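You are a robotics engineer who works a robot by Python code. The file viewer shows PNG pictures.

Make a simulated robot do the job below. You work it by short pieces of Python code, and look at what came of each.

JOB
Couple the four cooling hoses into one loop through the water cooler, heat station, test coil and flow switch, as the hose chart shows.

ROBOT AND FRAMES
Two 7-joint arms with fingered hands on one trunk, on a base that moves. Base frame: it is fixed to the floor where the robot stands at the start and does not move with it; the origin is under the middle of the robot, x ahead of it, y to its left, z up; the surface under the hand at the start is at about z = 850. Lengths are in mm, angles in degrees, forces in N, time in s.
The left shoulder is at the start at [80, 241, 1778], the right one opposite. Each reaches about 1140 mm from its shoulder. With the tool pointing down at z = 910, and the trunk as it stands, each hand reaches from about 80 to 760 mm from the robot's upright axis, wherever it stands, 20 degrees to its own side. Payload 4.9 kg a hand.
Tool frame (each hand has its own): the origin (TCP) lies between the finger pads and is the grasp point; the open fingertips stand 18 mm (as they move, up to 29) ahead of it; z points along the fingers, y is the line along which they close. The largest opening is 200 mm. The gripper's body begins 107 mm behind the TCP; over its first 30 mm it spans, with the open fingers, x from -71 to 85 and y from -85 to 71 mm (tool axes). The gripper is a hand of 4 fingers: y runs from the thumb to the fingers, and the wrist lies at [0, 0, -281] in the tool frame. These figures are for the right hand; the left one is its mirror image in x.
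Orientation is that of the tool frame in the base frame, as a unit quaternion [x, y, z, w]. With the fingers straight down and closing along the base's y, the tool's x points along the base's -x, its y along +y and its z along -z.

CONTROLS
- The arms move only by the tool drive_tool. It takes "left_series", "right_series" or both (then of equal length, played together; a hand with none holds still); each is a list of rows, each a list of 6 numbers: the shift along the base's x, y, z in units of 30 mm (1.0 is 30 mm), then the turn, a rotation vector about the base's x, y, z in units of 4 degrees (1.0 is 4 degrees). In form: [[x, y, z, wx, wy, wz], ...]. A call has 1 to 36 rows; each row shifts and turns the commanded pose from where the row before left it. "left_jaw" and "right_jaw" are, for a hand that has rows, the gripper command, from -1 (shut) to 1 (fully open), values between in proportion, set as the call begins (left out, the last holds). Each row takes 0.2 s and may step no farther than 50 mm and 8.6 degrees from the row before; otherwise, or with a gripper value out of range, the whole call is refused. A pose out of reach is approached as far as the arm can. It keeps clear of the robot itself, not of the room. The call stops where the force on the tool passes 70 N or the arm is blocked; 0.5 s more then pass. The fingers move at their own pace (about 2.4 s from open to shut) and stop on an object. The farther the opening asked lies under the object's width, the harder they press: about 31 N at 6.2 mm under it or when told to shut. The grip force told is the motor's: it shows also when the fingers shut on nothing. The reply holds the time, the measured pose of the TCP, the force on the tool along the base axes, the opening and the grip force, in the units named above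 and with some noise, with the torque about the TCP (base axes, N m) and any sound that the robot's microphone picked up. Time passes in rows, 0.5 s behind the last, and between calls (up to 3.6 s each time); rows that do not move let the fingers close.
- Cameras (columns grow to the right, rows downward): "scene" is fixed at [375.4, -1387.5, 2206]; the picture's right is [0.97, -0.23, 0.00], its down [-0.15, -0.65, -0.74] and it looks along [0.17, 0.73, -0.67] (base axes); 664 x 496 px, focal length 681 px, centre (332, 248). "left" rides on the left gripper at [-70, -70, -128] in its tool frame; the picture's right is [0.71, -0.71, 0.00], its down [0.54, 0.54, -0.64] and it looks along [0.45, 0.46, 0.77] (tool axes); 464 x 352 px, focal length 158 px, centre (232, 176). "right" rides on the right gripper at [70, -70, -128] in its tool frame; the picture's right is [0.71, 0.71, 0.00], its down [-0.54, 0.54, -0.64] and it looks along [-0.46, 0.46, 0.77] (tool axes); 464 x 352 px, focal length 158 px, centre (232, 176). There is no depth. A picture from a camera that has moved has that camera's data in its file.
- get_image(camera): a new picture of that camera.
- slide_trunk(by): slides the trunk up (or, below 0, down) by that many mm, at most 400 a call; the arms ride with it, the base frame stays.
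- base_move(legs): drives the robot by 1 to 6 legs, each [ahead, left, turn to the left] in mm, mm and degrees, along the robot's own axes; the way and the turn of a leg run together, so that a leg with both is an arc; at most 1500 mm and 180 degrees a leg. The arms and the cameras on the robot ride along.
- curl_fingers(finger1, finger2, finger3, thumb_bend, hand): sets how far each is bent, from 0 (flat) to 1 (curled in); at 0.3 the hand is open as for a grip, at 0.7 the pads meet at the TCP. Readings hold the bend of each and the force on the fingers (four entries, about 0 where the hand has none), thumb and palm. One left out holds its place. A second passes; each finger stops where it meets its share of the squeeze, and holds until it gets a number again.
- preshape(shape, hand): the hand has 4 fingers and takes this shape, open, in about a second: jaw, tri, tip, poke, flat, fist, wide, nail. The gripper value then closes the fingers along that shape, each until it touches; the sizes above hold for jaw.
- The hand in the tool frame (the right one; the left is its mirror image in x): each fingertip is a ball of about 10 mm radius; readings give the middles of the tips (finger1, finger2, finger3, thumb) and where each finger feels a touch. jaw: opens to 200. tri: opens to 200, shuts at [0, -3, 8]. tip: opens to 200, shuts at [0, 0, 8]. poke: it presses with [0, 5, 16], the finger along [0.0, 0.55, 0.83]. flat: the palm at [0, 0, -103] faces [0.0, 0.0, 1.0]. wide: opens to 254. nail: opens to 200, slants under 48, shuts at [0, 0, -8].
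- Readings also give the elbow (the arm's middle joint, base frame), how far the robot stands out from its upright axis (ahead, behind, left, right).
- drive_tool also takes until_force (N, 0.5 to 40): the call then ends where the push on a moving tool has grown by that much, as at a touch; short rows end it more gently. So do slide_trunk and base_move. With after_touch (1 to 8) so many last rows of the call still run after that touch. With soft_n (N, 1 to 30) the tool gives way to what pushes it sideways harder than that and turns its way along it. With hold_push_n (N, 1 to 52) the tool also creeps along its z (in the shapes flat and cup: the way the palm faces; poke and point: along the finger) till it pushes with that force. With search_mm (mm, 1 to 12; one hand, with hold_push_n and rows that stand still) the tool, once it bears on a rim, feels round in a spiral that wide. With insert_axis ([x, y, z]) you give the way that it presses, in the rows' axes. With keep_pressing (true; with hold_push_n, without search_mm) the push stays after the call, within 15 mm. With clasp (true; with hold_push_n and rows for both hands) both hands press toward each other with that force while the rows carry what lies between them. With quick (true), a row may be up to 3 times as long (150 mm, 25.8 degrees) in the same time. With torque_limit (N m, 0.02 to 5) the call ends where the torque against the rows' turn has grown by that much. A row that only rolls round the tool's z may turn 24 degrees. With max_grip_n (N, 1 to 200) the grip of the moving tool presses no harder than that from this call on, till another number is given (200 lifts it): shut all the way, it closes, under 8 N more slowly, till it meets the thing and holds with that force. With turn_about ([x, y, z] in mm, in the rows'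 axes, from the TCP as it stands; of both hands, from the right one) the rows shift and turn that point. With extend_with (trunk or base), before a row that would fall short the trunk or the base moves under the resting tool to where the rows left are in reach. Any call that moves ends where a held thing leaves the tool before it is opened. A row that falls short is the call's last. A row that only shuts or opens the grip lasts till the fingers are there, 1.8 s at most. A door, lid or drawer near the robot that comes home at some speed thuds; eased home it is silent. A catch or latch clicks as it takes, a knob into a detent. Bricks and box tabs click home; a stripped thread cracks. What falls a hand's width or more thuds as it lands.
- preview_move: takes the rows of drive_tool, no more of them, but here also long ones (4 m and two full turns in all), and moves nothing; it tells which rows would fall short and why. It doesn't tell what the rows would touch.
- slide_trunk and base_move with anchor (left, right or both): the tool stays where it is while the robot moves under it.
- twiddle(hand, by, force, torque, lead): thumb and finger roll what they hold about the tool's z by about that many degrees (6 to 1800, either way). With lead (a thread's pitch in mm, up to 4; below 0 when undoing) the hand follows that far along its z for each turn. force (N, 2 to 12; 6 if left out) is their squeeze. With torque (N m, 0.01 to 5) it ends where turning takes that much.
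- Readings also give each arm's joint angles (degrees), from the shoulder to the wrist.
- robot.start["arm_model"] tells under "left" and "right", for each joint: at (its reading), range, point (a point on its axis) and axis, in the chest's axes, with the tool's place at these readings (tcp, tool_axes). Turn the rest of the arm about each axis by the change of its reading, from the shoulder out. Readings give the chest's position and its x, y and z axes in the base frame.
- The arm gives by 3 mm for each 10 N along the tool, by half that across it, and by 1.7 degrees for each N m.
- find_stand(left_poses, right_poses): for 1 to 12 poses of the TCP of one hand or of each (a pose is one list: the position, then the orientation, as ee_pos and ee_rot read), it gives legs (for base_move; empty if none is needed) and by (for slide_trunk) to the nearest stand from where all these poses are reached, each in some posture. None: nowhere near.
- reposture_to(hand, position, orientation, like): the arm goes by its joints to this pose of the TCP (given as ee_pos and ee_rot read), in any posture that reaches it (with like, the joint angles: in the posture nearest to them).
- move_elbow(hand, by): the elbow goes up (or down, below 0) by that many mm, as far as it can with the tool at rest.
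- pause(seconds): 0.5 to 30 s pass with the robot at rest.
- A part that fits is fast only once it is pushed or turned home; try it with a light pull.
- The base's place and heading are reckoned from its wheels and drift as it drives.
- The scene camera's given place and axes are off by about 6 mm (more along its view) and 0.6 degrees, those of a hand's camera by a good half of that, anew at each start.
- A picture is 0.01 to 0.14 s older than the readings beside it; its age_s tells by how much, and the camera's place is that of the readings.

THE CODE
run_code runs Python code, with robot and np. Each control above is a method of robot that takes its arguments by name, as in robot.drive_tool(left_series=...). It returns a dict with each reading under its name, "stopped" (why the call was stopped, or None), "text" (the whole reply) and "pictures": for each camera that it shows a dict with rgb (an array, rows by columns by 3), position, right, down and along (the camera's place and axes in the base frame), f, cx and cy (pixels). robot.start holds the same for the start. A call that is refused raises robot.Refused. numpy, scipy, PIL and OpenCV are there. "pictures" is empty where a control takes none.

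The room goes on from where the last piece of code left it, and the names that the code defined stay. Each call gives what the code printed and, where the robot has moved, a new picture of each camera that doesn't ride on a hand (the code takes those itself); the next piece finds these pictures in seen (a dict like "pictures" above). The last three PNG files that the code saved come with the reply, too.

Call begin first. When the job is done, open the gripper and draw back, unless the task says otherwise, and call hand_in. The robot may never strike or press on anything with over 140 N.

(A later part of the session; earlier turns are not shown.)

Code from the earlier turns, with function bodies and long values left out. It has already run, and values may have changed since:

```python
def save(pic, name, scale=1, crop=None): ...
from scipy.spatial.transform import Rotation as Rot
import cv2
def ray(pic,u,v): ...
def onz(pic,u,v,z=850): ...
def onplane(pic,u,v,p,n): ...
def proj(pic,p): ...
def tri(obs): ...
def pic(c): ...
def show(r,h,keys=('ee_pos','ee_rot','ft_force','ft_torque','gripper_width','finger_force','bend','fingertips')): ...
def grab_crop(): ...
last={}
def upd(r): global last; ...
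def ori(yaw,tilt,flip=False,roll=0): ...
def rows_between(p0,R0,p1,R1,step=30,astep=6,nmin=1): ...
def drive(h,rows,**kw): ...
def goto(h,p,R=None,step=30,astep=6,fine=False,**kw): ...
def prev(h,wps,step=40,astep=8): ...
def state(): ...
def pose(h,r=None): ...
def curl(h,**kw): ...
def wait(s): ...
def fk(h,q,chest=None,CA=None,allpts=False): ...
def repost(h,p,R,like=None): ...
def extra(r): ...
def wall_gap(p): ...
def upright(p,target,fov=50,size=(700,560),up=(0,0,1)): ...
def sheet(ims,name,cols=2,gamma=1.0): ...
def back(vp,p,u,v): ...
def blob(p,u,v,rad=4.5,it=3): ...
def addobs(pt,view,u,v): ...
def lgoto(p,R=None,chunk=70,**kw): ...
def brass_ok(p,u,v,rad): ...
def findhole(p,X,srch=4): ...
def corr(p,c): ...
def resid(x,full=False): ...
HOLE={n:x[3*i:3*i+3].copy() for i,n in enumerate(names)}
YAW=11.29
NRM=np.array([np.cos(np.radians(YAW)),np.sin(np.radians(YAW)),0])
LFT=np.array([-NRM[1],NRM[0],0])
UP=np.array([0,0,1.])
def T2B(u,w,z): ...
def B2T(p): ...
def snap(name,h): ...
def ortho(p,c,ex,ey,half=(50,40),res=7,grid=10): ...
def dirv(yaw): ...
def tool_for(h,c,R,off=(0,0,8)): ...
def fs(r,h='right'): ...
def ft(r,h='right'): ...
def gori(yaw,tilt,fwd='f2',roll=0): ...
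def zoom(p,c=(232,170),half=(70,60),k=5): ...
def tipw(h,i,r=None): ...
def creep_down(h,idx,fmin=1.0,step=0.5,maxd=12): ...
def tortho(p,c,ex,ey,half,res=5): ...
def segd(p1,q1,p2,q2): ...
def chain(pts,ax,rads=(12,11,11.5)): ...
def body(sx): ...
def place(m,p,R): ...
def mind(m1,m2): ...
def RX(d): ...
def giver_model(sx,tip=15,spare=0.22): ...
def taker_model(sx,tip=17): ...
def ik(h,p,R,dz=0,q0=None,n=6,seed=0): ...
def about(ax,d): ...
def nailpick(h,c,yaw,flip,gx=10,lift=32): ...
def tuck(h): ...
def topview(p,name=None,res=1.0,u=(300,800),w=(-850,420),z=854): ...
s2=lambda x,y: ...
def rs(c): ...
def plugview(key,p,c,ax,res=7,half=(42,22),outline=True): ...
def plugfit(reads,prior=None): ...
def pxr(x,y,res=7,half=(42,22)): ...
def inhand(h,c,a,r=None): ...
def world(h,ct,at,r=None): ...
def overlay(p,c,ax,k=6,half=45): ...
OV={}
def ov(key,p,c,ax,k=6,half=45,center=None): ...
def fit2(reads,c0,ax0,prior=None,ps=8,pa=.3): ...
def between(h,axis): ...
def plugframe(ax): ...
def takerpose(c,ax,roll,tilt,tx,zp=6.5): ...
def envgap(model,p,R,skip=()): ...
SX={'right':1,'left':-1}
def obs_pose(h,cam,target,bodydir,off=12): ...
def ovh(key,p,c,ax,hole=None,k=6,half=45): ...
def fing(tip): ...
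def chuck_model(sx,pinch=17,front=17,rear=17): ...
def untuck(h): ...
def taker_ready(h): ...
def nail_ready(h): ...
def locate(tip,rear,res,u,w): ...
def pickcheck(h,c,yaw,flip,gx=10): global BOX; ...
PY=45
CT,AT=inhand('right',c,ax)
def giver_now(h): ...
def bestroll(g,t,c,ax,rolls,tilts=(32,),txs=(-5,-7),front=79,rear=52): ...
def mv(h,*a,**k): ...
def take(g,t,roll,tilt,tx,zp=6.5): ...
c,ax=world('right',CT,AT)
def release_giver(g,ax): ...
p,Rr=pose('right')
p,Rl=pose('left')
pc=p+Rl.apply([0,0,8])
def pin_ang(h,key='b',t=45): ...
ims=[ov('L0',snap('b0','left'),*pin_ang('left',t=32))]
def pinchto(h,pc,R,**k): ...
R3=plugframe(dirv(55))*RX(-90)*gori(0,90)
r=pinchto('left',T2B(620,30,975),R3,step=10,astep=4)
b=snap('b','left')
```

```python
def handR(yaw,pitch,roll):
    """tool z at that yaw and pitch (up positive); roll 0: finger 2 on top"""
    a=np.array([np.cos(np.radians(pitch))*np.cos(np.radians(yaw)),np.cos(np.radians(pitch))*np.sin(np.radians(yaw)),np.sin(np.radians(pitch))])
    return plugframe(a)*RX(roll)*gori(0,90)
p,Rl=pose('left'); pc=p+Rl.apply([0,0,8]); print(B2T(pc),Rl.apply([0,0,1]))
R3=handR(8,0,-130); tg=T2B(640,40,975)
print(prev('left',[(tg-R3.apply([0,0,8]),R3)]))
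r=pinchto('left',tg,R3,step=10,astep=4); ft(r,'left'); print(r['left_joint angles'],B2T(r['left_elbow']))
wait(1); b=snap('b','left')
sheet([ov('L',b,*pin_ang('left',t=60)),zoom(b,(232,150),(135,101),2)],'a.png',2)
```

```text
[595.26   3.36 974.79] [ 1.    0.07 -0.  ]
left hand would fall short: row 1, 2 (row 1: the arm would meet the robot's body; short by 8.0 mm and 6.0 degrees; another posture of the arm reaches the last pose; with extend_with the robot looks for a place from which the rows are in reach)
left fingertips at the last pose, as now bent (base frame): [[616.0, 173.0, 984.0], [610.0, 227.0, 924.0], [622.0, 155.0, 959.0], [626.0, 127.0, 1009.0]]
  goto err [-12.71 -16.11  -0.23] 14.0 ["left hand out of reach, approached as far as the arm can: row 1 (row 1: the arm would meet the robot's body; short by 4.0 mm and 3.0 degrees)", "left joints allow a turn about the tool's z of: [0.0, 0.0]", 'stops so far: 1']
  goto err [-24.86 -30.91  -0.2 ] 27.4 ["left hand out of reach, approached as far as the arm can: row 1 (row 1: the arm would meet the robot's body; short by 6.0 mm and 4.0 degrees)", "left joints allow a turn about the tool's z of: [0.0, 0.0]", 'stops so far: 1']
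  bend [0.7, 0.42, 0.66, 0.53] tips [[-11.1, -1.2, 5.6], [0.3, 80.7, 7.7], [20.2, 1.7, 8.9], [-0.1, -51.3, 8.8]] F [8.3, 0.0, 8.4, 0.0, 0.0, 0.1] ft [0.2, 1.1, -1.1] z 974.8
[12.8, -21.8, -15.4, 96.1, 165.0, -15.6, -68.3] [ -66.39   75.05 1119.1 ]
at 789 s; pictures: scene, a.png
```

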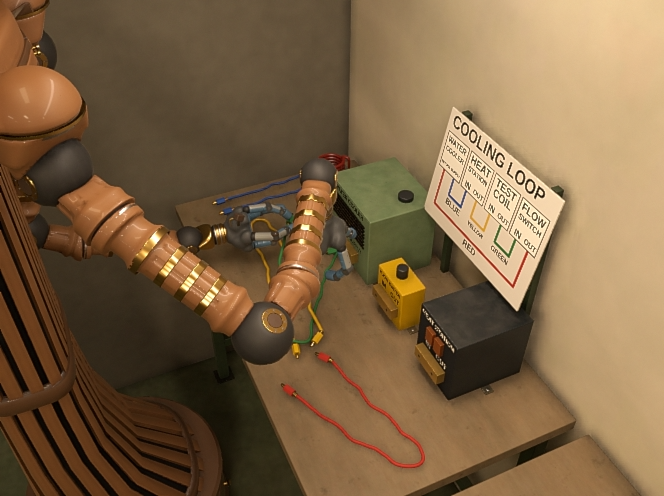

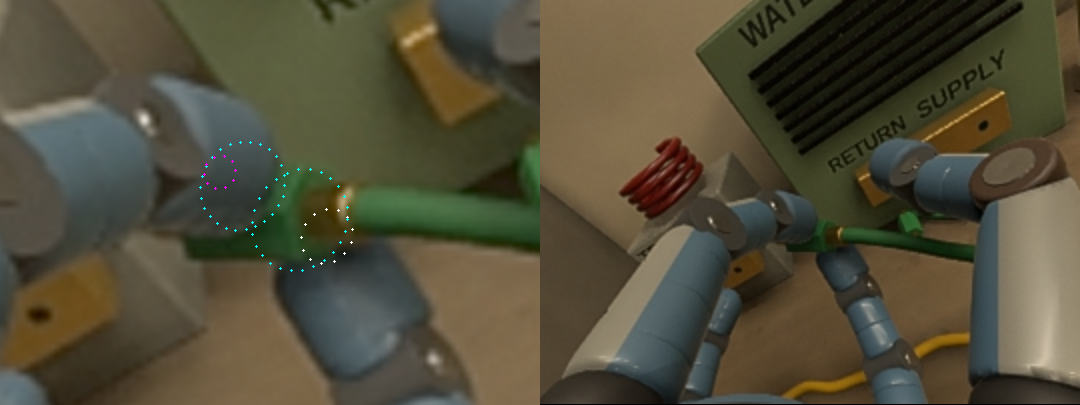

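```python
r=upd(robot.slide_trunk(by=70)); print(r['stopped'],r['chest position'])
R3=handR(10,-5,-120); tg=T2B(610,40,1030)
o=ik('left',tg-R3.apply([0,0,8]),R3,q0=[10,-15,-15,95,-10,15,120]); print(o[0][:4])
repost('left',tg-R3.apply([0,0,8]),R3,o[0][2]); ft(last,'left')
R3=handR(15,0,-130); tg=T2B(640,60,965)
print(prev('left',[(tg-R3.apply([0,0,8]),R3)]))
r=pinchto('left',tg,R3,step=10,astep=4); ft(r,'left'); print(r['left_joint angles'],B2T(r['left_elbow']))
wait(1); b=snap('b','left')
sheet([ov('L',b,*pin_ang('left',t=60)),zoom(b,(232,150),(135,101),2)],'a.png',2)
```

```text
None [4.5, -130.9, 1614.5]
(0.0, 45.0, array([-11., -21.,  -1.,  99.,  58.,  13.,  64.]), array([ -63.,  132., 1182.]))
Traceback (most recent call last):
  File "code75", line 5, in <module>
    repost('left',tg-R3.apply([0,0,8]),R3,o[0][2]); ft(last,'left')
    ~~~~~~^^^^^^^^^^^^^^^^^^^^^^^^^^^^^^^^^^^^^^^^
  File "code9", line 5, in repost
    r=upd(robot.reposture_to(**kw)); print(r['stopped'],r[h+'_ee_pos'],r[h+'_joint angles'],r[h+'_elbow']); return r
          ~~~~~~~~~~~~~~~~~~^^^^^^
Refused: it found no way there; nothing moved
at 795 s; pictures: scene
```

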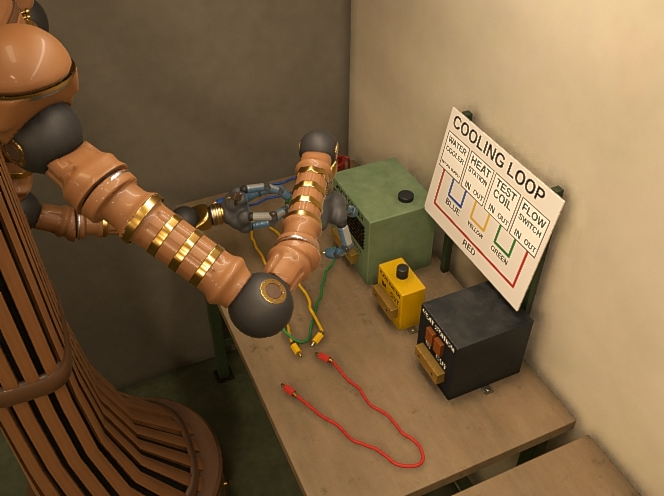

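```python
def jpath(h,q1,n=None):
    q0=np.array(last[h+'_joint angles']); q1=np.array(q1,float); n=n or int(np.abs(q1-q0).max()/4)+1
    ps=[fk(h,q0+(q1-q0)*i/n) for i in range(n+1)]; rows=[]
    for (a,A),(b,B) in zip(ps[:-1],ps[1:]): rows+=rows_between(a,A,b,B,30,7)
    return rows,[B2T(x[0]) for x in ps]
q=np.array(last['left_joint angles']); print(q,B2T(last['left_ee_pos']))
q1=q.copy(); q1[4]-=60; q1[6]+=60-15; q1[3]+=4; q1[0]+=3
rows,tr=jpath('left',q1); print(tr[-1],min(t[2] for t in tr))
r=drive('left',rows); print(r['left_joint angles'],B2T(r['left_ee_pos']),extra(r)); ft(r,'left')
R3=handR(10,-5,-120); tg=T2B(610,60,1030)
try: repost('left',tg-R3.apply([0,0,8]),R3,[0,-18,-8,97,20,13,100]); ft(last,'left')
except robot.Refused as e: print('refused',e)
```

```text
[ 13.7 -22.  -15.8  96.7 162.5 -15.3 -66.2] [ 602.72   17.64 1046.  ]
[ 601.28   -7.57 1044.37] 1044.3666767862858
[-5.2, -20.7, -3.0, 100.3, 134.6, -7.2, -46.8] [ 605.35   -4.4  1042.8 ] ["left joints allow a turn about the tool's z of: [80.0, -240.0]", 'stops so far: 1']
  bend [0.7, 0.42, 0.66, 0.53] tips [[-11.3, -1.8, 6.5], [0.3, 80.7, 7.7], [20.4, 3.2, 8.6], [-0.1, -51.3, 8.8]] F [8.4, 0.0, 8.3, 0.0, 0.1, 0.1] ft [0.9, -0.4, 0.4] z 1042.8
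refused it found no way there; nothing moved
at 802 s; pictures: scene
```

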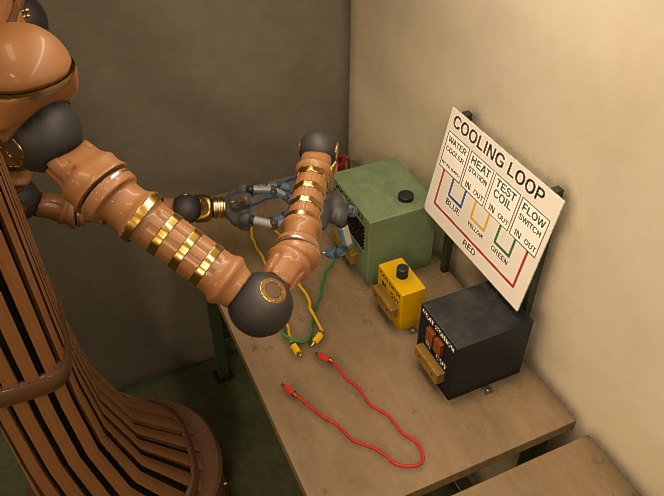

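```python
q=np.array(last['left_joint angles'])
q1=q.copy(); q1[5]=18; q1[4]-=15; q1[6]+=15; q1[3]+=3
rows,tr=jpath('left',q1); print(tr[-1],min(t[2] for t in tr))
r=drive('left',rows); print(r['left_joint angles'],B2T(r['left_ee_pos']),extra(r)); ft(r,'left')
if r['left_joint angles'][5]>0:
    R3=handR(25,0,-130); tg=T2B(640,60,965)
    print(prev('left',[(tg-R3.apply([0,0,8]),R3)]))
    r=pinchto('left',tg,R3,step=10,astep=4); ft(r,'left'); print(r['left_joint angles'],B2T(r['left_elbow']))
    wait(1); b=snap('b','left')
    sheet([ov('L',b,*pin_ang('left',t=60)),zoom(b,(232,150),(135,101),2)],'a.png',2)
```

```text
[ 601.73   93.62 1014.76] 1014.7584109564398
[4.5, -21.0, -9.0, 103.5, 124.7, 15.1, -40.1] [ 607.91   96.25 1012.4 ] ["left joints allow a turn about the tool's z of: [160.0, -30.0]", 'stops so far: 1']
  bend [0.71, 0.42, 0.66, 0.53] tips [[-11.3, -1.8, 6.5], [0.3, 80.7, 7.7], [19.4, 1.1, 8.7], [-0.1, -51.3, 8.8]] F [8.2, 0.0, 8.4, 0.0, 0.1, 0.1] ft [0.3, 0.2, -0.2] z 1012.4
every row is in reach
left fingertips at the last pose, as now bent (base frame): [[611.0, 188.0, 974.0], [590.0, 240.0, 913.0], [621.0, 174.0, 948.0], [633.0, 148.0, 998.0]]
  bend [0.71, 0.42, 0.66, 0.53] tips [[-11.3, -1.8, 6.5], [0.3, 80.7, 7.7], [20.7, 3.6, 9.4], [-0.1, -51.3, 8.8]] F [8.6, 0.0, 8.4, 0.1, 0.0, 0.1] ft [0.5, 0.1, -0.2] z 964.4
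[-18.4, -9.9, -2.4, 75.7, 59.0, 42.1, 78.5] [  22.1   124.99 1170.2 ]
at 814 s; pictures: scene, a.png
```

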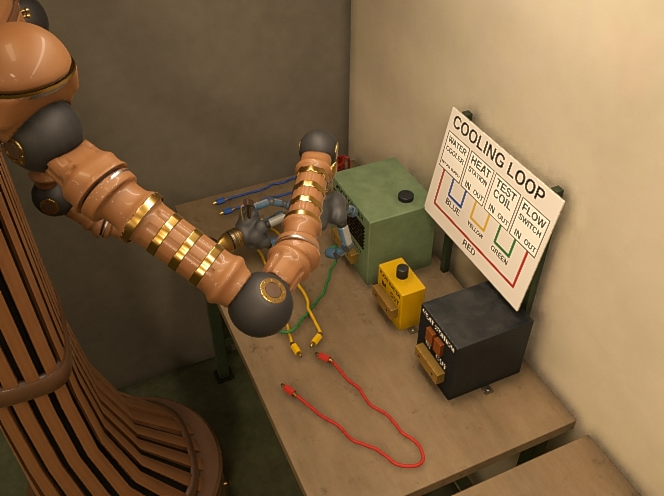

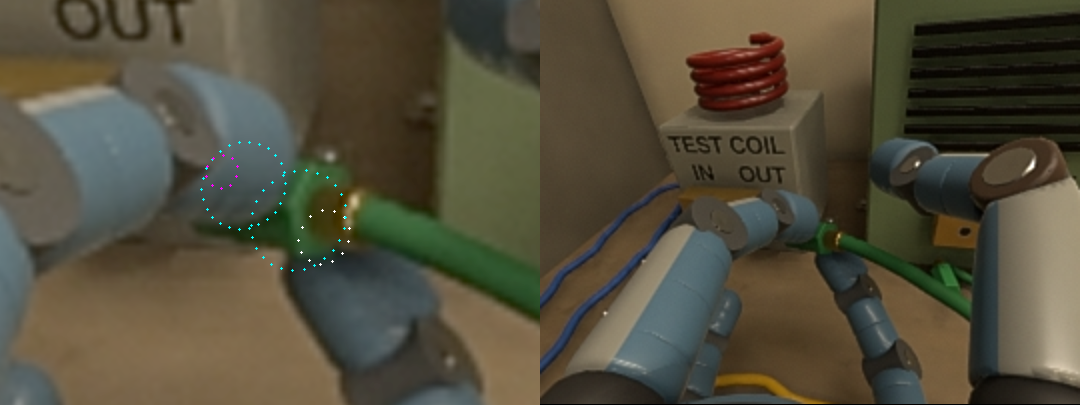

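```python
def pinch_prior(h,s0=-5.5):
    p,R=pose(h); t=np.array(last[h+'_fingertips']); m=(t[0]+t[2])/2
    def pr(c,a):
        ct=R.inv().apply(c-p); at=R.inv().apply(a); e=ct+at*s0-m
        return [e[0]/1.5,e[1]/1.5,(e[2]+1)/2,at[0]/.2]
    return pr
c,ax=fit2({'L':[(-24.5,355,208),(-14,326,213)]},*pin_ang('left',t=35),pinch_prior('left')); print(inhand('left',c,ax))
R3=handR(50,12,-135); tg=T2B(650,90,990)
print(prev('left',[(tg-R3.apply([0,0,8]),R3)]),envgap(chuck_model(-1,17,80,52),tg-R3.apply([0,0,8]),R3),B2T(tg-R3.apply([0,0,289])))
r=pinchto('left',tg,R3,step=10,astep=4); ft(r,'left'); print(r['left_joint angles'],B2T(r['left_elbow']))
wait(2); b=snap('b','left')
sheet([ov('L',b,*pin_ang('left',t=60)),zoom(b,(232,150),(135,101),2)],'a.png',2)
```

```text
fit [619.25 185.41 958.2 ] [ 0.34  0.75 -0.56] res [ 0.1 -0.5 -0.2  0.8  0.3 -0.3 -0.5  0.3 -0.2 -0.1 -0.7  0.5  0.4]
(array([ 4.96,  4.11, 11.39]), array([0.09, 0.77, 0.63]))
every row is in reach
left fingertips at the last pose, as now bent (base frame): [[612.0, 217.0, 998.0], [584.0, 261.0, 934.0], [632.0, 212.0, 974.0], [643.0, 187.0, 1026.0]] (33.0, 13, 11) [429.42 -86.79 929.91]
  bend [0.71, 0.42, 0.66, 0.53] tips [[-11.3, -1.8, 6.5], [0.3, 80.7, 7.7], [20.7, 3.6, 9.4], [-0.1, -51.3, 8.8]] F [8.5, 0.0, 8.7, 0.0, 0.0, 0.0] ft [0.5, -1.4, -0.5] z 987.6
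[-20.4, 5.4, -8.8, 54.2, 68.6, 77.4, 80.5] [ 133.04   77.45 1175.6 ]
at 822 s; pictures: scene, a.png
```

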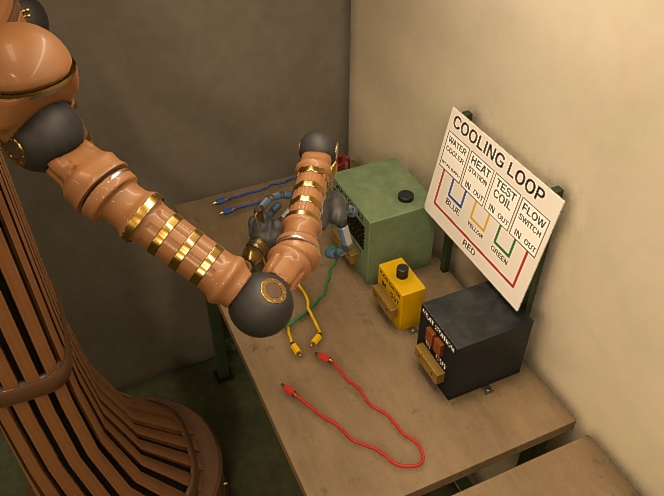

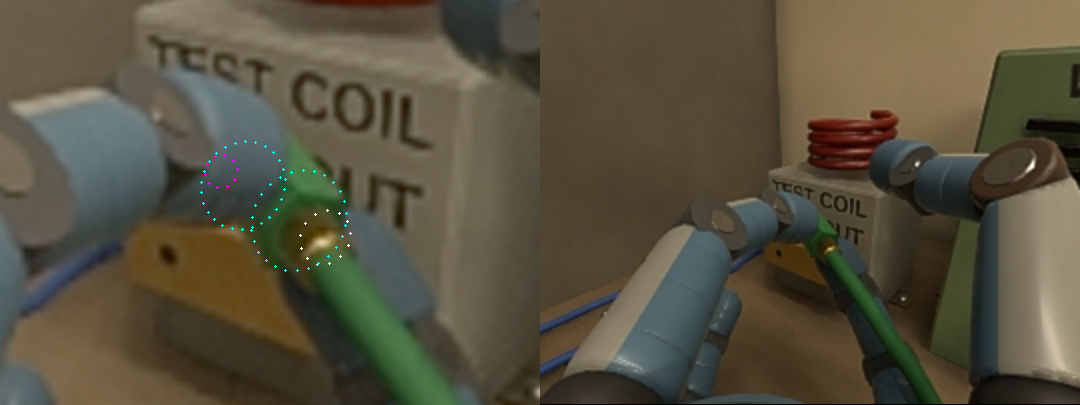

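```python
ft(curl('left',finger2=0.62,thumb_bend=0.62),'left'); ft(curl('left',finger2=0.65,thumb_bend=0.65),'left')
ims=[ov('L',snap('b','left'),*pin_ang('left',t=75))]
ft(curl('left',finger2=0.74,thumb_bend=0.74),'left'); ft(wait(1.5),'left')
ims.append(ov('L',snap('b','left'),*pin_ang('left',t=85)))
sheet(ims,'a.png',2)
```

```text
bend [0.71, 0.52, 0.66, 0.62] tips [[-10.7, -0.5, 6.0], [-0.5, 53.9, 10.2], [19.9, 1.8, 8.6], [0.1, -30.4, 8.3]] F [8.6, 0.0, 9.2, 0.1, 0.0, 0.0] ft [0.0, 0.7, -0.6] z 987.9
  bend [0.71, 0.6, 0.66, 0.65] tips [[-10.7, -0.5, 6.0], [-0.1, 33.6, 11.3], [19.9, 1.8, 8.6], [-0.8, -21.7, 8.1]] F [8.6, 0.0, 9.1, 0.0, 0.0, 0.0] ft [-0.2, -0.7, 0.1] z 987.9
  bend [0.71, 0.65, 0.65, 0.7] tips [[-9.1, 3.9, 5.5], [-1.3, 19.9, 10.2], [21.0, 2.7, 10.7], [0.8, -7.7, 8.2]] F [0.0, 7.5, 10.0, 0.1, 15.3, 0.0] ft [-0.4, -1.0, -0.6] z 987.9
  bend [0.71, 0.65, 0.65, 0.7] tips [[-9.6, 5.1, 5.1], [-1.3, 19.9, 10.2], [21.0, 2.7, 10.7], [0.8, -7.7, 8.2]] F [0.0, 7.4, 9.6, 0.0, 16.3, 0.1] ft [1.1, 0.1, -0.2] z 987.9
at 830 s; pictures: scene, a.png
```

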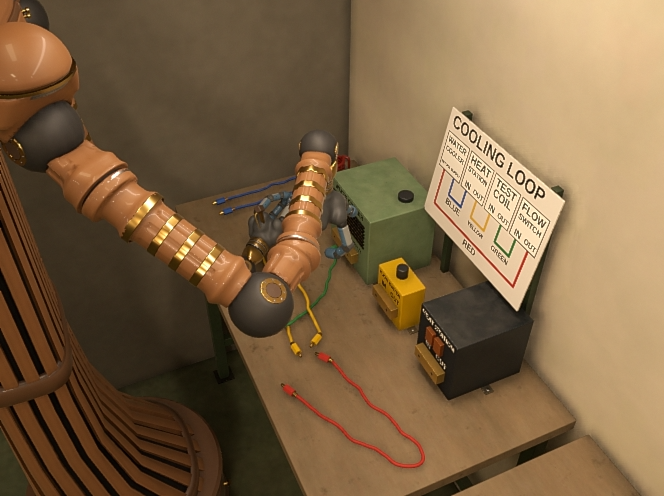

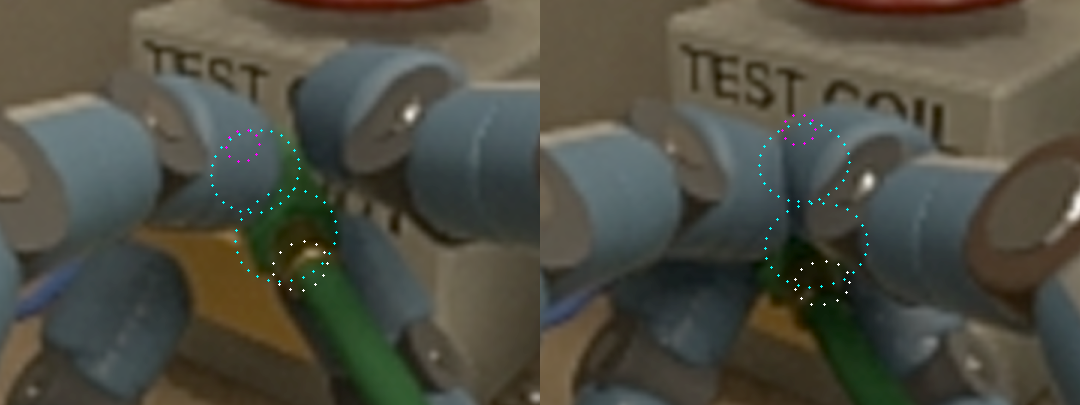

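```python
r=drive('left',[[0]*6]*4,left_jaw=-1); ft(r,'left'); print(r['left_shape'],r['left_gripper_width'],r['left_finger_force']); ft(wait(1.5),'left')
ims=[ov('L',snap('b','left'),*pin_ang('left',t=88))]
sheet(ims,'a.png',2)
```

```text
bend [0.72, 0.66, 0.65, 0.7] tips [[-7.7, 3.9, 4.1], [-1.9, 18.3, 8.7], [19.9, 1.3, 8.1], [0.8, -7.7, 8.2]] F [28.7, 27.2, 29.6, 0.0, 37.1, 0.0] ft [0.0, -1.4, 0.4] z 987.9
jaw 4.5 31.7
  bend [0.72, 0.67, 0.65, 0.7] tips [[-7.7, 3.9, 4.1], [-2.0, 16.7, 8.7], [20.7, 1.8, 9.0], [0.8, -7.7, 8.2]] F [29.6, 28.4, 30.8, 0.0, 37.7, 0.1] ft [-0.4, -0.8, -0.1] z 987.9
at 833 s; pictures: scene, a.png
```

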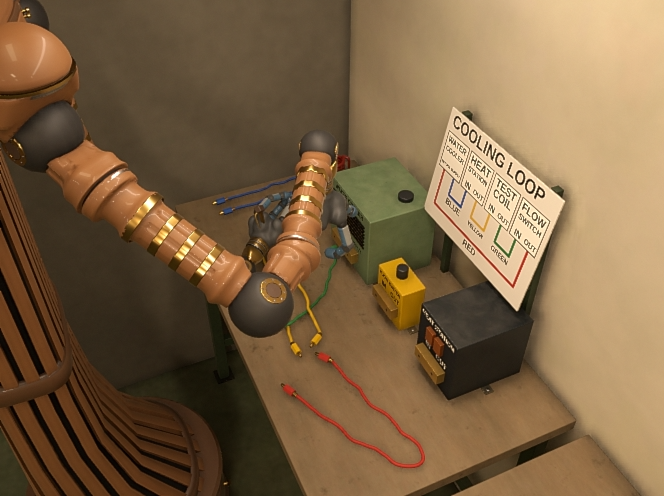

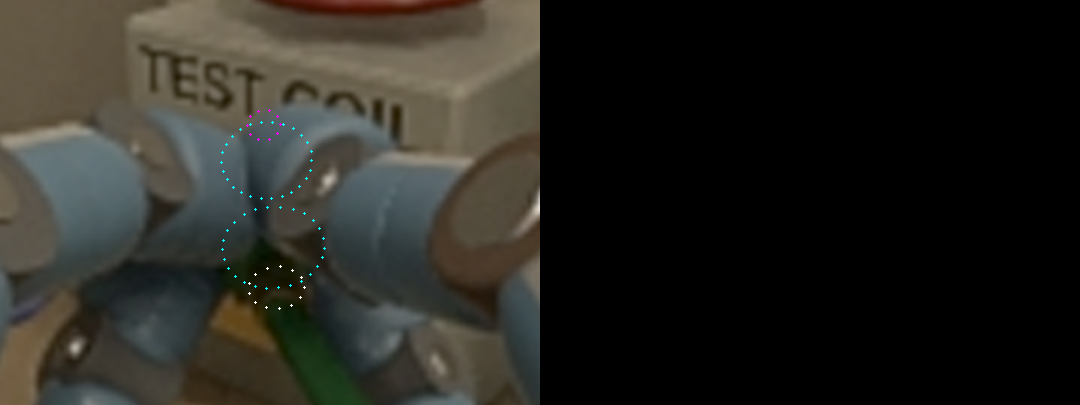

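```python
Hh=HOLE['coilOUT']
CT,AT=np.array([5,5,12.]),np.array([0,0.1,1.]); AT/=np.linalg.norm(AT)
Ri=handR(YAW,-9,-135)
tipT=CT+28*AT
def tip_to(h,tip,R,**k): return mv(h,np.array(tip)-R.apply(CT+28*AT),R,**k)
print(envgap(chuck_model(-1),Hh-NRM*25-Ri.apply(tipT),Ri))
tip_to('left',Hh-NRM*50+UP*45,Ri,step=10,astep=4)
r=tip_to('left',Hh-NRM*25,Ri,step=6,until_force=4); ft(r,'left'); print(r['left_joint angles'],B2T(r['left_elbow']))
curl('right',finger1=0.6,finger3=0.6,finger2=0.6,thumb_bend=0.6); wait(2)
def other(h): return 'left' if h=='right' else 'right'
def obs_search(h,cam,target,off=12,show=3):
    o=other(h); M=place(chuck_model(SX[o]),*pose(o)); v=np.array(target)-cam; v/=np.linalg.norm(v)
    e1=np.cross(v,NRM); e1/=np.linalg.norm(e1); e2=np.cross(v,e1); res=[]
    for sp in range(0,360,30):
        po,Ro=obs_pose(h,cam,target,e1*np.cos(np.radians(sp))+e2*np.sin(np.radians(sp)),off)
        m=chuck_model(SX[h],35,35,35); g=envgap(m,po,Ro)[0]
        if g<20: continue
        d=float(mind(M,place(m,po,Ro))[0])
        if d<20: continue
        k=ik(h,po,Ro,q0=last[h+'_joint angles'])[0]
        if k[0]>1: continue
        res.append((k[1]-0.1*np.degrees((Ro*pose(h)[1].inv()).magnitude()),sp,g,d,k[1],k[2],po,Ro))
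    res.sort(key=lambda x:-x[0])
    for x in res[:show]: print(x[1:6],B2T(x[6]))
    return res
print(last['right_joint angles'])
A=obs_search('right',Hh-NRM*75-LFT*230+UP*80,Hh-NRM*25); B=obs_search('right',Hh-NRM*75-LFT*50+UP*255,Hh-NRM*25)
```

```text
(30.3, 0, 11)
  bend [0.72, 0.67, 0.65, 0.7] tips [[-6.4, 4.9, 3.9], [-3.5, 16.0, 8.8], [20.7, 1.1, 10.0], [0.8, -7.7, 8.2]] F [0.0, 32.0, 32.8, 0.0, 39.4, 0.0] ft [0.8, -0.5, -1.2] z 922.0
[-44.1, -12.2, 34.5, 75.5, 33.4, 17.6, 111.0] [  30.85  173.93 1174.3 ]
[54.6, 59.3, -93.8, 114.3, 60.3, -98.7, 114.1]
(30, 42.7, 20.1, 42.0, array([-11.,  23., -31.,  80.,  17., -73., 117.])) [ 648.37   53.33 1005.71]
at 846 s; pictures: scene
```

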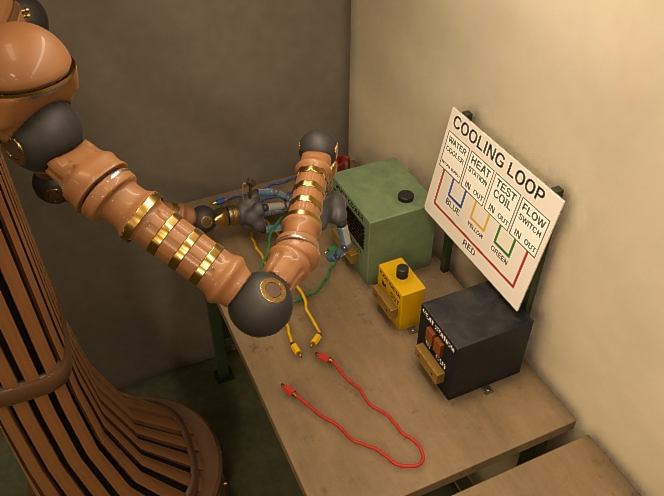

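```python
print(len(A),len(B))
po,Ro=B[0][6:8]
wp=po+UP*60-LFT*120
print(prev('right',[(wp,Ro),(po+UP*30,Ro)]))
goto('right',wp,Ro); r=goto('right',po+UP*15,Ro,until_force=5); print(r['right_joint angles']); wait(.5)
def ovu(key,p,c,ax,hole=None,fov=None,size=(540,405),up=UP,width=95,center=None):
    cc=c+ax*18 if center is None else center
    fov=2*np.degrees(np.arctan(width/2/np.linalg.norm(cc-p['position'])))
    q=upright(p,cc,fov,size,up); im=np.clip((q['rgb']/255.)**.7*255,0,255).astype(np.uint8)
    k=q['f']/p['f']; q2=dict(q); q2['f']=p['f']; q2['cx']=q['cx']/k; q2['cy']=q['cy']/k; OV[key]=(q2,0,0,k)
    e1=np.cross(ax,UP); e1/=np.linalg.norm(e1); e2=np.cross(e1,ax)
    for s,rr,col in ((-24.5,4.5,(255,255,255)),(-14,8.8,(0,255,255)),(14,8.8,(0,255,255)),(28,3.5,(255,0,255))):
        for t in np.linspace(0,2*np.pi,int(rr*3),endpoint=False):
            x=proj(q,c+ax*s+rr*(np.cos(t)*e1+np.sin(t)*e2)); cv2.circle(im,(int(x[0]),int(x[1])),1,col,-1)
    if hole is not None:
        x=proj(q,hole); cv2.drawMarker(im,(int(x[0]),int(x[1])),(0,255,0),cv2.MARKER_CROSS,12,1)
    return im
c,ax=world('left',CT,AT)
sheet([ovu('B',snap('B','right'),c,ax,Hh,up=NRM),ovu('L',snap('b','left'),c,ax,Hh,center=c)],'a.png',2); ft(last,'left')
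```

```text
0 1
every row is in reach
right fingertips at the last pose, as now bent (base frame): [[666.0, 200.0, 1040.0], [643.0, 152.0, 1019.0], [588.0, 169.0, 1006.0], [611.0, 209.0, 1038.0]]
[14.4, 42.2, -80.7, 83.8, 34.9, -64.8, 141.3]
  bend [0.72, 0.67, 0.64, 0.7] tips [[-7.4, 2.8, 4.2], [-3.5, 16.0, 8.8], [22.6, 0.1, 10.0], [0.4, -8.5, 7.9]] F [0.0, 26.4, 24.4, 0.0, 31.5, 0.0] ft [-0.3, -0.1, 0.2] z 922.1
at 860 s; pictures: scene, a.png
```

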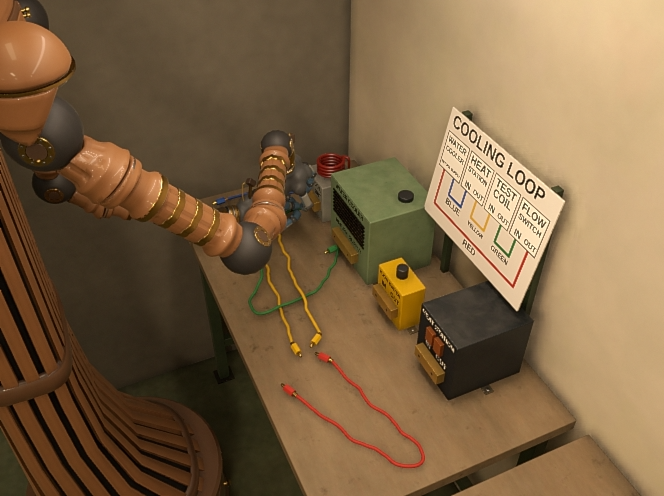

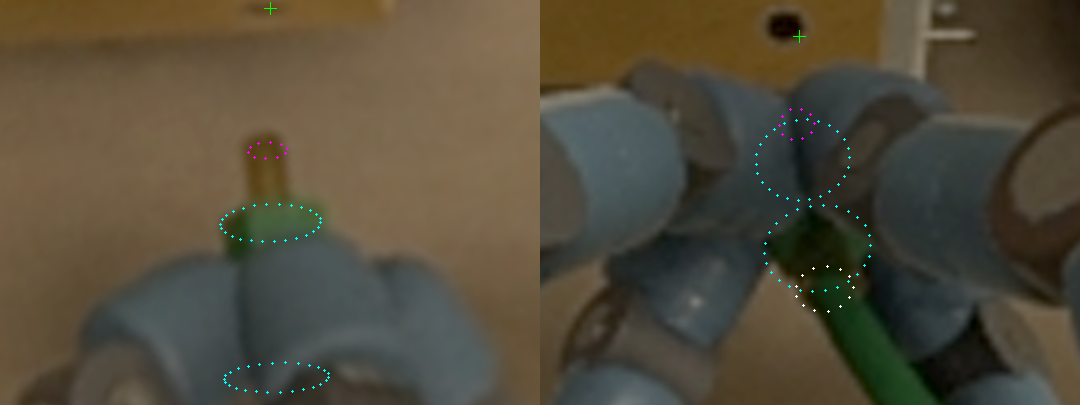

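```python
def obs_search(h,cams,target,off=12,show=4,via=None):
    o=other(h); M=place(chuck_model(SX[o]),*pose(o)); res=[]
    for cam in cams:
      v=np.array(target)-cam; v/=np.linalg.norm(v); e1=np.cross(v,NRM); e1/=np.linalg.norm(e1); e2=np.cross(v,e1)
      for sp in range(0,360,30):
        po,Ro=obs_pose(h,cam,target,e1*np.cos(np.radians(sp))+e2*np.sin(np.radians(sp)),off)
        m=chuck_model(SX[h],35,35,35); g=envgap(m,po,Ro)[0]
        if g<15: continue
        d=float(mind(M,place(m,po,Ro))[0])
        if d<15: continue
        t=prev(h,[(po,Ro)]); ok=t.startswith('every')
        res.append((ok*1000-np.degrees((Ro*pose(h)[1].inv()).magnitude()),ok,B2T(cam),sp,g,d,po,Ro))
    res.sort(key=lambda x:-x[0])
    for x in res[:show]: print(round(x[0]),x[1:6],B2T(x[6]))
    return res
A=obs_search('right',[Hh-NRM*70-LFT*240+UP*z for z in (70,120)]+[Hh-NRM*70-LFT*190+UP*170],Hh-NRM*25,show=8)
```

```text
963 (True, array([ 660.3 ,  -55.82, 1079.4 ]), 30, 38.8, 31.6) [651.07  15.17 934.28]
936 (True, array([ 660.3 , -105.82, 1029.4 ]), 60, 20.0, 38.9) [624.44  16.07 929.2 ]
865 (True, array([ 660.3 , -105.82, 1029.4 ]), 150, 39.6, 26.3) [ 649.79   55.17 1016.9 ]
-158 (False, array([ 660.3 ,  -55.82, 1079.4 ]), 180, 16.1, 32.4) [ 685.64   97.99 1036.  ]
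at 864 s; pictures: scene
```

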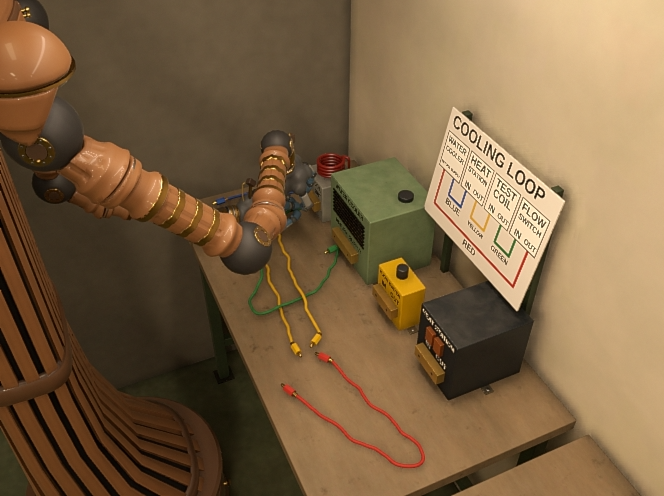

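```python
def pathgap(h,wps,model=None,omodel=None):
    o=other(h); M=omodel or place(chuck_model(SX[o]),*pose(o)); m=model or chuck_model(SX[h],35,35,35); p0,R0=pose(h); g=(1e9,);d=1e9
    for p,R in wps:
        w=(R*R0.inv()).as_rotvec()
        for s in np.linspace(0.1,1,8):
            pp=p0+(p-p0)*s; RR=Rot.from_rotvec(w*s)*R0; g=min(g,envgap(m,pp,RR)); d=min(d,mind(M,place(m,pp,RR))[0])
        p0,R0=p,R
    return g,float(d)
poB,RoB=pose('right')
poA,RoA=A[0][6:8]; wpA=poB-LFT*50; print(pathgap('right',[(wpA,RoB),(poA,RoA)]))
goto('right',wpA,RoB); r=goto('right',poA,RoA,step=15,until_force=5); wait(.5); print(r['right_joint angles'])
c,ax=world('left',CT,AT)
sheet([ovu('A',snap('A','right'),c,ax,Hh),ovu('L',snap('b','left'),c,ax,Hh,center=c)],'a.png',2); ft(last,'left')
```

```text
((38.8, 0, 0), 30.1)
[30.4, 27.9, -80.2, 66.3, 88.0, -32.5, 80.8]
  bend [0.72, 0.67, 0.69, 0.7] tips [[-7.6, 3.4, 3.6], [-3.5, 16.0, 8.8], [14.9, -7.9, 7.1], [-0.7, -6.8, 6.7]] F [0.0, 30.3, 21.5, 0.0, 0.2, 0.1] ft [0.2, 0.3, -1.4] z 922.2
at 873 s; pictures: scene, a.png
```

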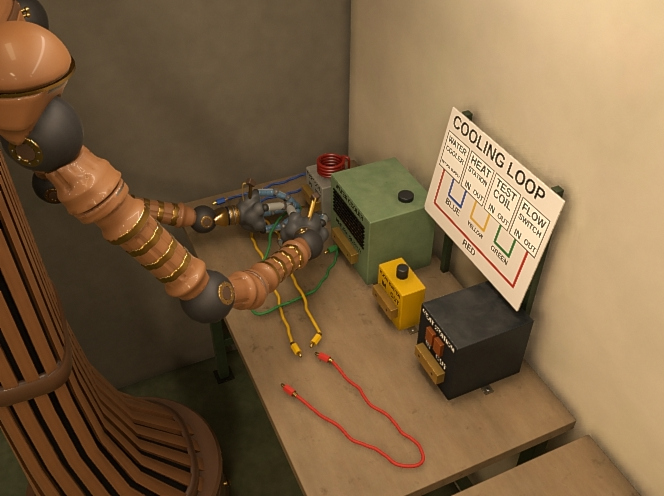

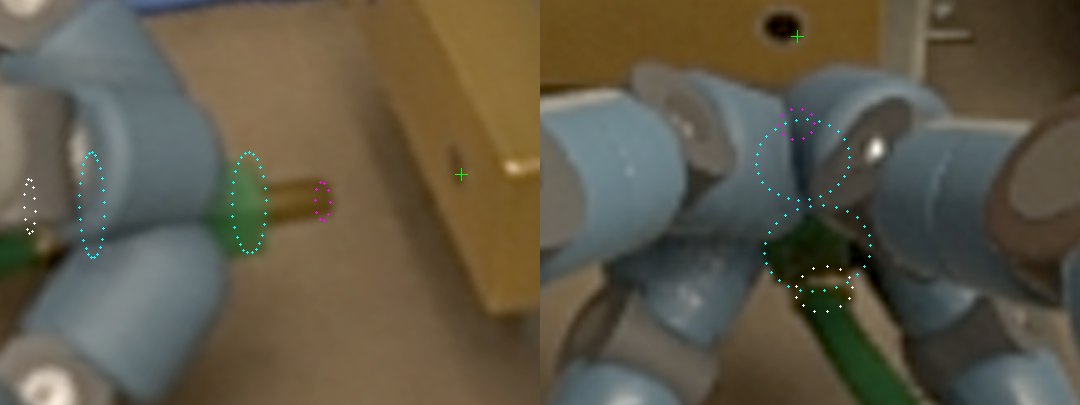

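```python
ft(wait(3),'left')
c,ax=fit2({'A':[(28,329,200),(14,262,208),(-24.5,42,247)],'L':[(-24.5,284,293),(-14,275,262)]},c,ax)
def holefit(reads):
    obs=[(OV[k][0],OV[k][1]+x/OV[k][3],OV[k][2]+y/OV[k][3]) for k,(x,y) in reads.items()]
    return tri(obs)
Hm,res=holefit({'A':(456,160),'B':(260,8),'L':(242,27)}); print(B2T(Hm)-B2T(Hh),res)
print(B2T(c+28*ax)-B2T(Hm),B2T(ax),inhand('left',c,ax))
sheet([ovu('A',snap('A','right'),c,ax,Hm),ovu('L',snap('b','left'),c,ax,Hm,center=c)],'a.png',2); ft(last,'left')
```

```text
bend [0.72, 0.67, 0.69, 0.7] tips [[-7.6, 3.4, 3.6], [-3.5, 16.0, 8.8], [14.8, -7.8, 6.3], [0.0, -5.6, 6.9]] F [0.0, 34.3, 24.1, 0.0, 0.1, 0.0] ft [0.4, -0.8, -0.4] z 922.3
fit [641.13 265.25 907.32] [ 0.91  0.38 -0.16] res [-0.2  0.3  0.3 -0.1 -1.4  2.1  0.4 -2.2 -0.1  0.1  0.3  0.3 -0.8 -0.4  0.2]
[-0.17  2.35  1.94] [array([ 0.1, -0.2]), array([-0.5, -0.1]), array([0.7, 0.4])]
[-22.39   3.48  -8.59] [ 0.97  0.19 -0.16] (array([ 7.57, 10.45, 16.02]), array([-0.12,  0.15,  0.98]))
  bend [0.72, 0.67, 0.69, 0.7] tips [[-7.6, 3.4, 3.6], [-3.5, 16.0, 8.8], [14.8, -7.8, 6.3], [0.0, -5.6, 6.9]] F [0.0, 34.3, 24.1, 0.0, 0.1, 0.0] ft [0.4, -0.8, -0.4] z 922.3
at 876 s; pictures: scene, a.png
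```

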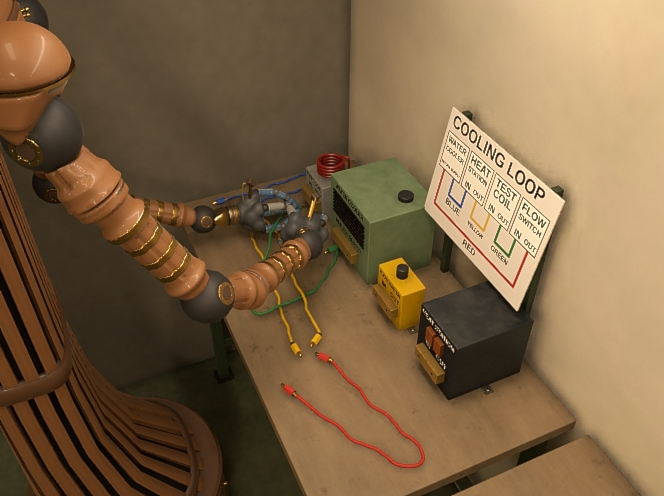

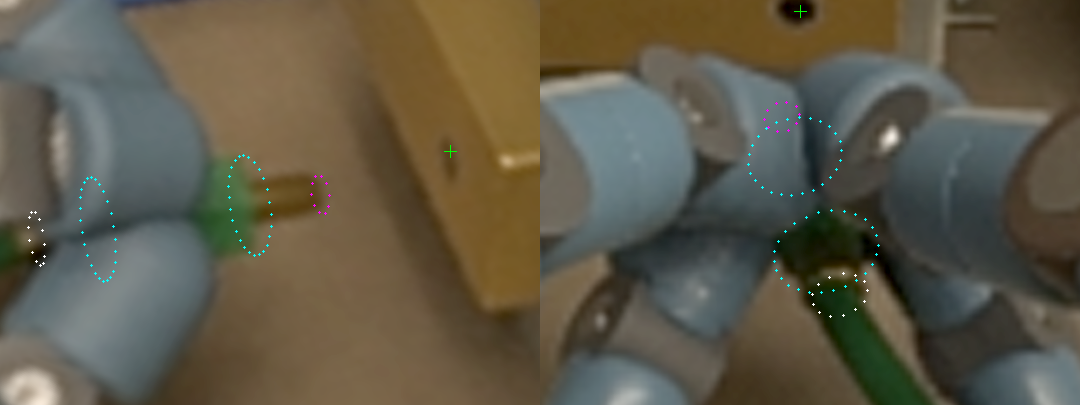

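```python
def anchor(key,xy,X):
    """turn that view's camera so that X projects to the overlay pixel xy"""
    p,u0,v0,k=OV[key]; _,d1=ray(p,u0+xy[0]/k,v0+xy[1]/k); d0=X-p['position']; d0/=np.linalg.norm(d0)
    Q=Rot.from_rotvec(np.cross(d1,d0)); q=dict(p)
    for n in ('right','down','along'): q[n]=Q.apply(p[n])
    OV[key]=(q,u0,v0,k)
goto('right',wpA,RoB,step=15); r=goto('right',poB,RoB,step=15,until_force=5); wait(.5)
sheet([ovu('B',snap('B','right'),c,ax,Hm,up=NRM,center=Hm-NRM*30)],'a.png',1); ft(last,'left')
```

```text
bend [0.72, 0.67, 0.69, 0.7] tips [[-7.6, 3.4, 3.6], [-3.5, 16.0, 8.8], [14.8, -7.8, 6.3], [0.0, -5.6, 6.9]] F [0.1, 34.2, 24.3, 0.1, 0.0, 0.0] ft [-0.2, -0.7, -1.2] z 922.4
at 881 s; pictures: scene, a.png
```

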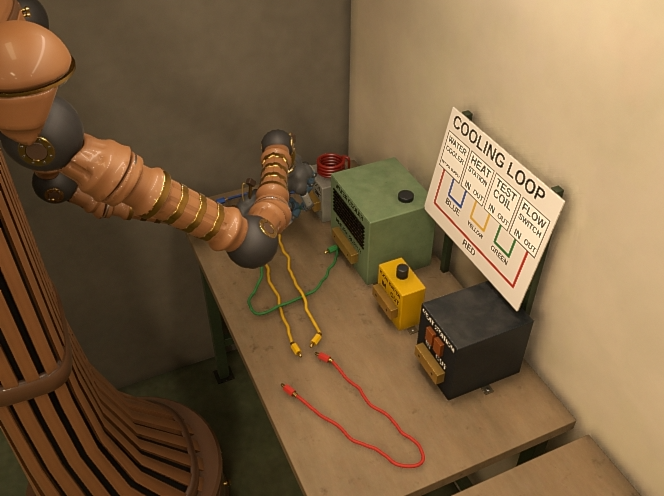

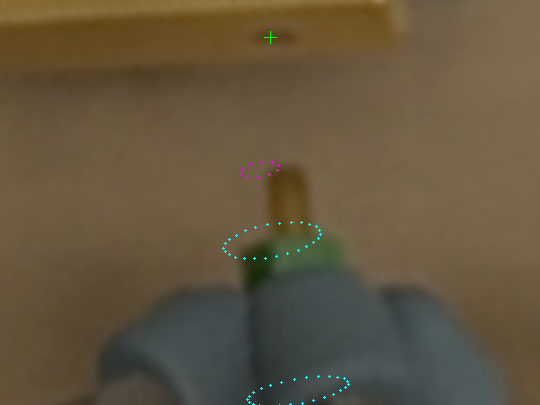

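```python
anchor('B',(275,37),Hm); anchor('A',(452,165),Hm); anchor('L',(258,9),Hm)
c,ax=fit2({'B':[(28,286,172),(14,293,252)],'A':[(28,322,193),(14,253,203),(-24.5,30,245)],'L':[(-24.5,297,283)]},c,ax)
print(B2T(c+28*ax)-B2T(Hm),B2T(ax)); CT,AT=inhand('left',c,ax); print(CT,AT)
def aligned(h):
    p,R=pose(h); a=R.apply(AT); w=np.cross(a,NRM); w=w/np.linalg.norm(w)*np.arccos(np.clip(a@NRM,-1,1)); return Rot.from_rotvec(w)*R
Ri=aligned('left'); print(B2T(Ri.apply([0,0,1])),envgap(chuck_model(-1),Hm+NRM*14-Ri.apply(CT+28*AT),Ri),envgap(chuck_model(-1),Hm-NRM*6-Ri.apply(CT+28*AT),Ri))
```

```text
fit [640.29 262.69 912.31] [ 0.95  0.3  -0.08] res [-0.4  1.2 -0.3  1.7  0.3  0.7  0.5 -0.5 -1.3 -0.6  0.5 -1.7 -0.1 -0.3  0.6  0.3  0.3]
[-23.04  -1.33  -1.18] [ 0.99  0.11 -0.08]
[ 5.82  5.45 14.58] [-0.12  0.02  0.99]
[ 0.99 -0.1  -0.07] (7.6, 5, 7) (20.1, 15, 11)
at 881 s; pictures: none, as the robot has not moved
```

```python
def tipgo(h,tip,R,**k): return goto(h,np.array(tip)-R.apply(CT+28*AT),R,**k)
r=tipgo('left',Hm-NRM*15,Ri,step=3,astep=1.5,until_force=4); r=tipgo('left',Hm-NRM*4,Ri,step=2,until_force=4); ft(r,'left'); wait(.5)
c,ax=world('left',CT,AT); print(B2T(c+28*ax)-B2T(Hm),B2T(ax))
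sheet([ovu('B',snap('B','right'),c,ax,Hm,up=NRM,center=Hm-NRM*12,width=70)],'a.png',1)
```

```text
bend [0.72, 0.67, 0.69, 0.7] tips [[-7.6, 3.4, 3.6], [-3.5, 16.0, 8.8], [13.7, -7.7, 6.4], [0.0, -5.6, 6.9]] F [0.1, 36.1, 25.8, 0.0, 0.1, 0.0] ft [-0.5, -1.3, -1.4] z 918.8
[-2.55 -1.24 -0.87] [ 1. -0.  0.]
at 885 s; pictures: scene, a.png
```

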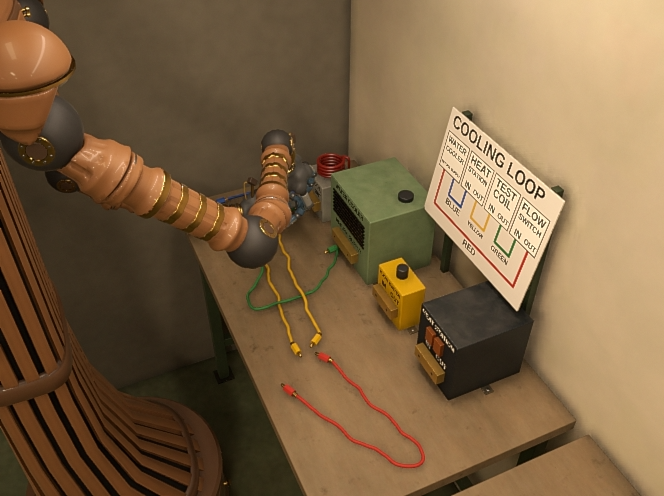

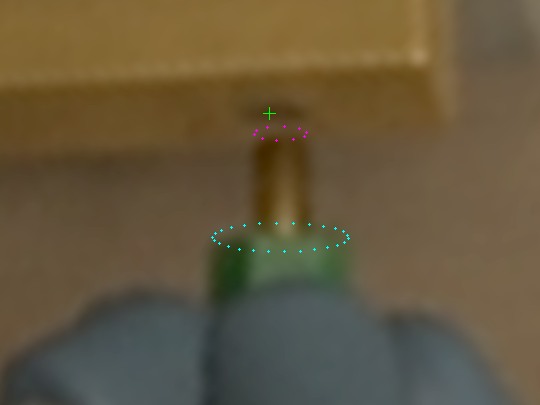

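```python
def rel(h,r=None):
    c,ax=world(h,CT,AT,r); return B2T(c+28*ax)-B2T(Hm)
def stepT(h,d,n=1,**k): return upd(robot.drive_tool(**{h+'_series':[list(map(float,T2B(*d)/30/n))+[0,0,0]]*n},**k))
def log(h): print(rel(h),'F',B2T(last[h+'_ft_force']),last[h+'_finger forces'],[x for x in extra(last) if 'joints allow' not in x and 'stops so' not in x])
stepT('left',(0,1.1,0.9)); log('left')
for i in range(10):
    r=stepT('left',(1.5,0,0),2); log('left')
    if B2T(r['left_ft_force'])[0]<-5: break
c,ax=world('left',CT,AT)
sheet([ovu('B',snap('B','right'),c,ax,Hm,up=NRM,center=Hm-NRM*12,width=70)],'a.png',1)
```

```text
[-1.35  0.05  0.92] F [-0.41 -1.04 -0.3 ] [0.1, 36.1, 25.8, 0.0, 0.1, 0.1] []
[-1.33  0.21  1.66] F [-0.25 -0.76 -0.1 ] [0.1, 36.1, 25.8, 0.0, 0.0, 0.1] []
[ 1.16 -0.09  1.06] F [-0.12 -1.61 -0.5 ] [0.0, 36.2, 26.0, 0.0, 0.1, 0.0] []
[2.1  0.04 1.21] F [-0.27 -0.35  0.5 ] [0.0, 36.0, 25.9, 0.1, 0.0, 0.0] []
[2.87 0.75 1.58] F [-0.22 -0.57 -1.4 ] [0.0, 36.0, 25.9, 0.0, 0.1, 0.0] []
[3.71 0.49 1.64] F [-1.84  0.47 -0.6 ] [0.0, 36.6, 27.4, 0.1, 0.1, 0.1] []
[6.24 1.92 1.84] F [-3.53  0.7  -0.6 ] [0.1, 36.7, 27.5, 0.1, 0.0, 0.0] []
[6.93 0.31 0.67] F [-6.18 -0.3  -0.8 ] [0.0, 36.6, 27.7, 0.0, 0.1, 0.0] []
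at 890 s; pictures: scene, a.png
```

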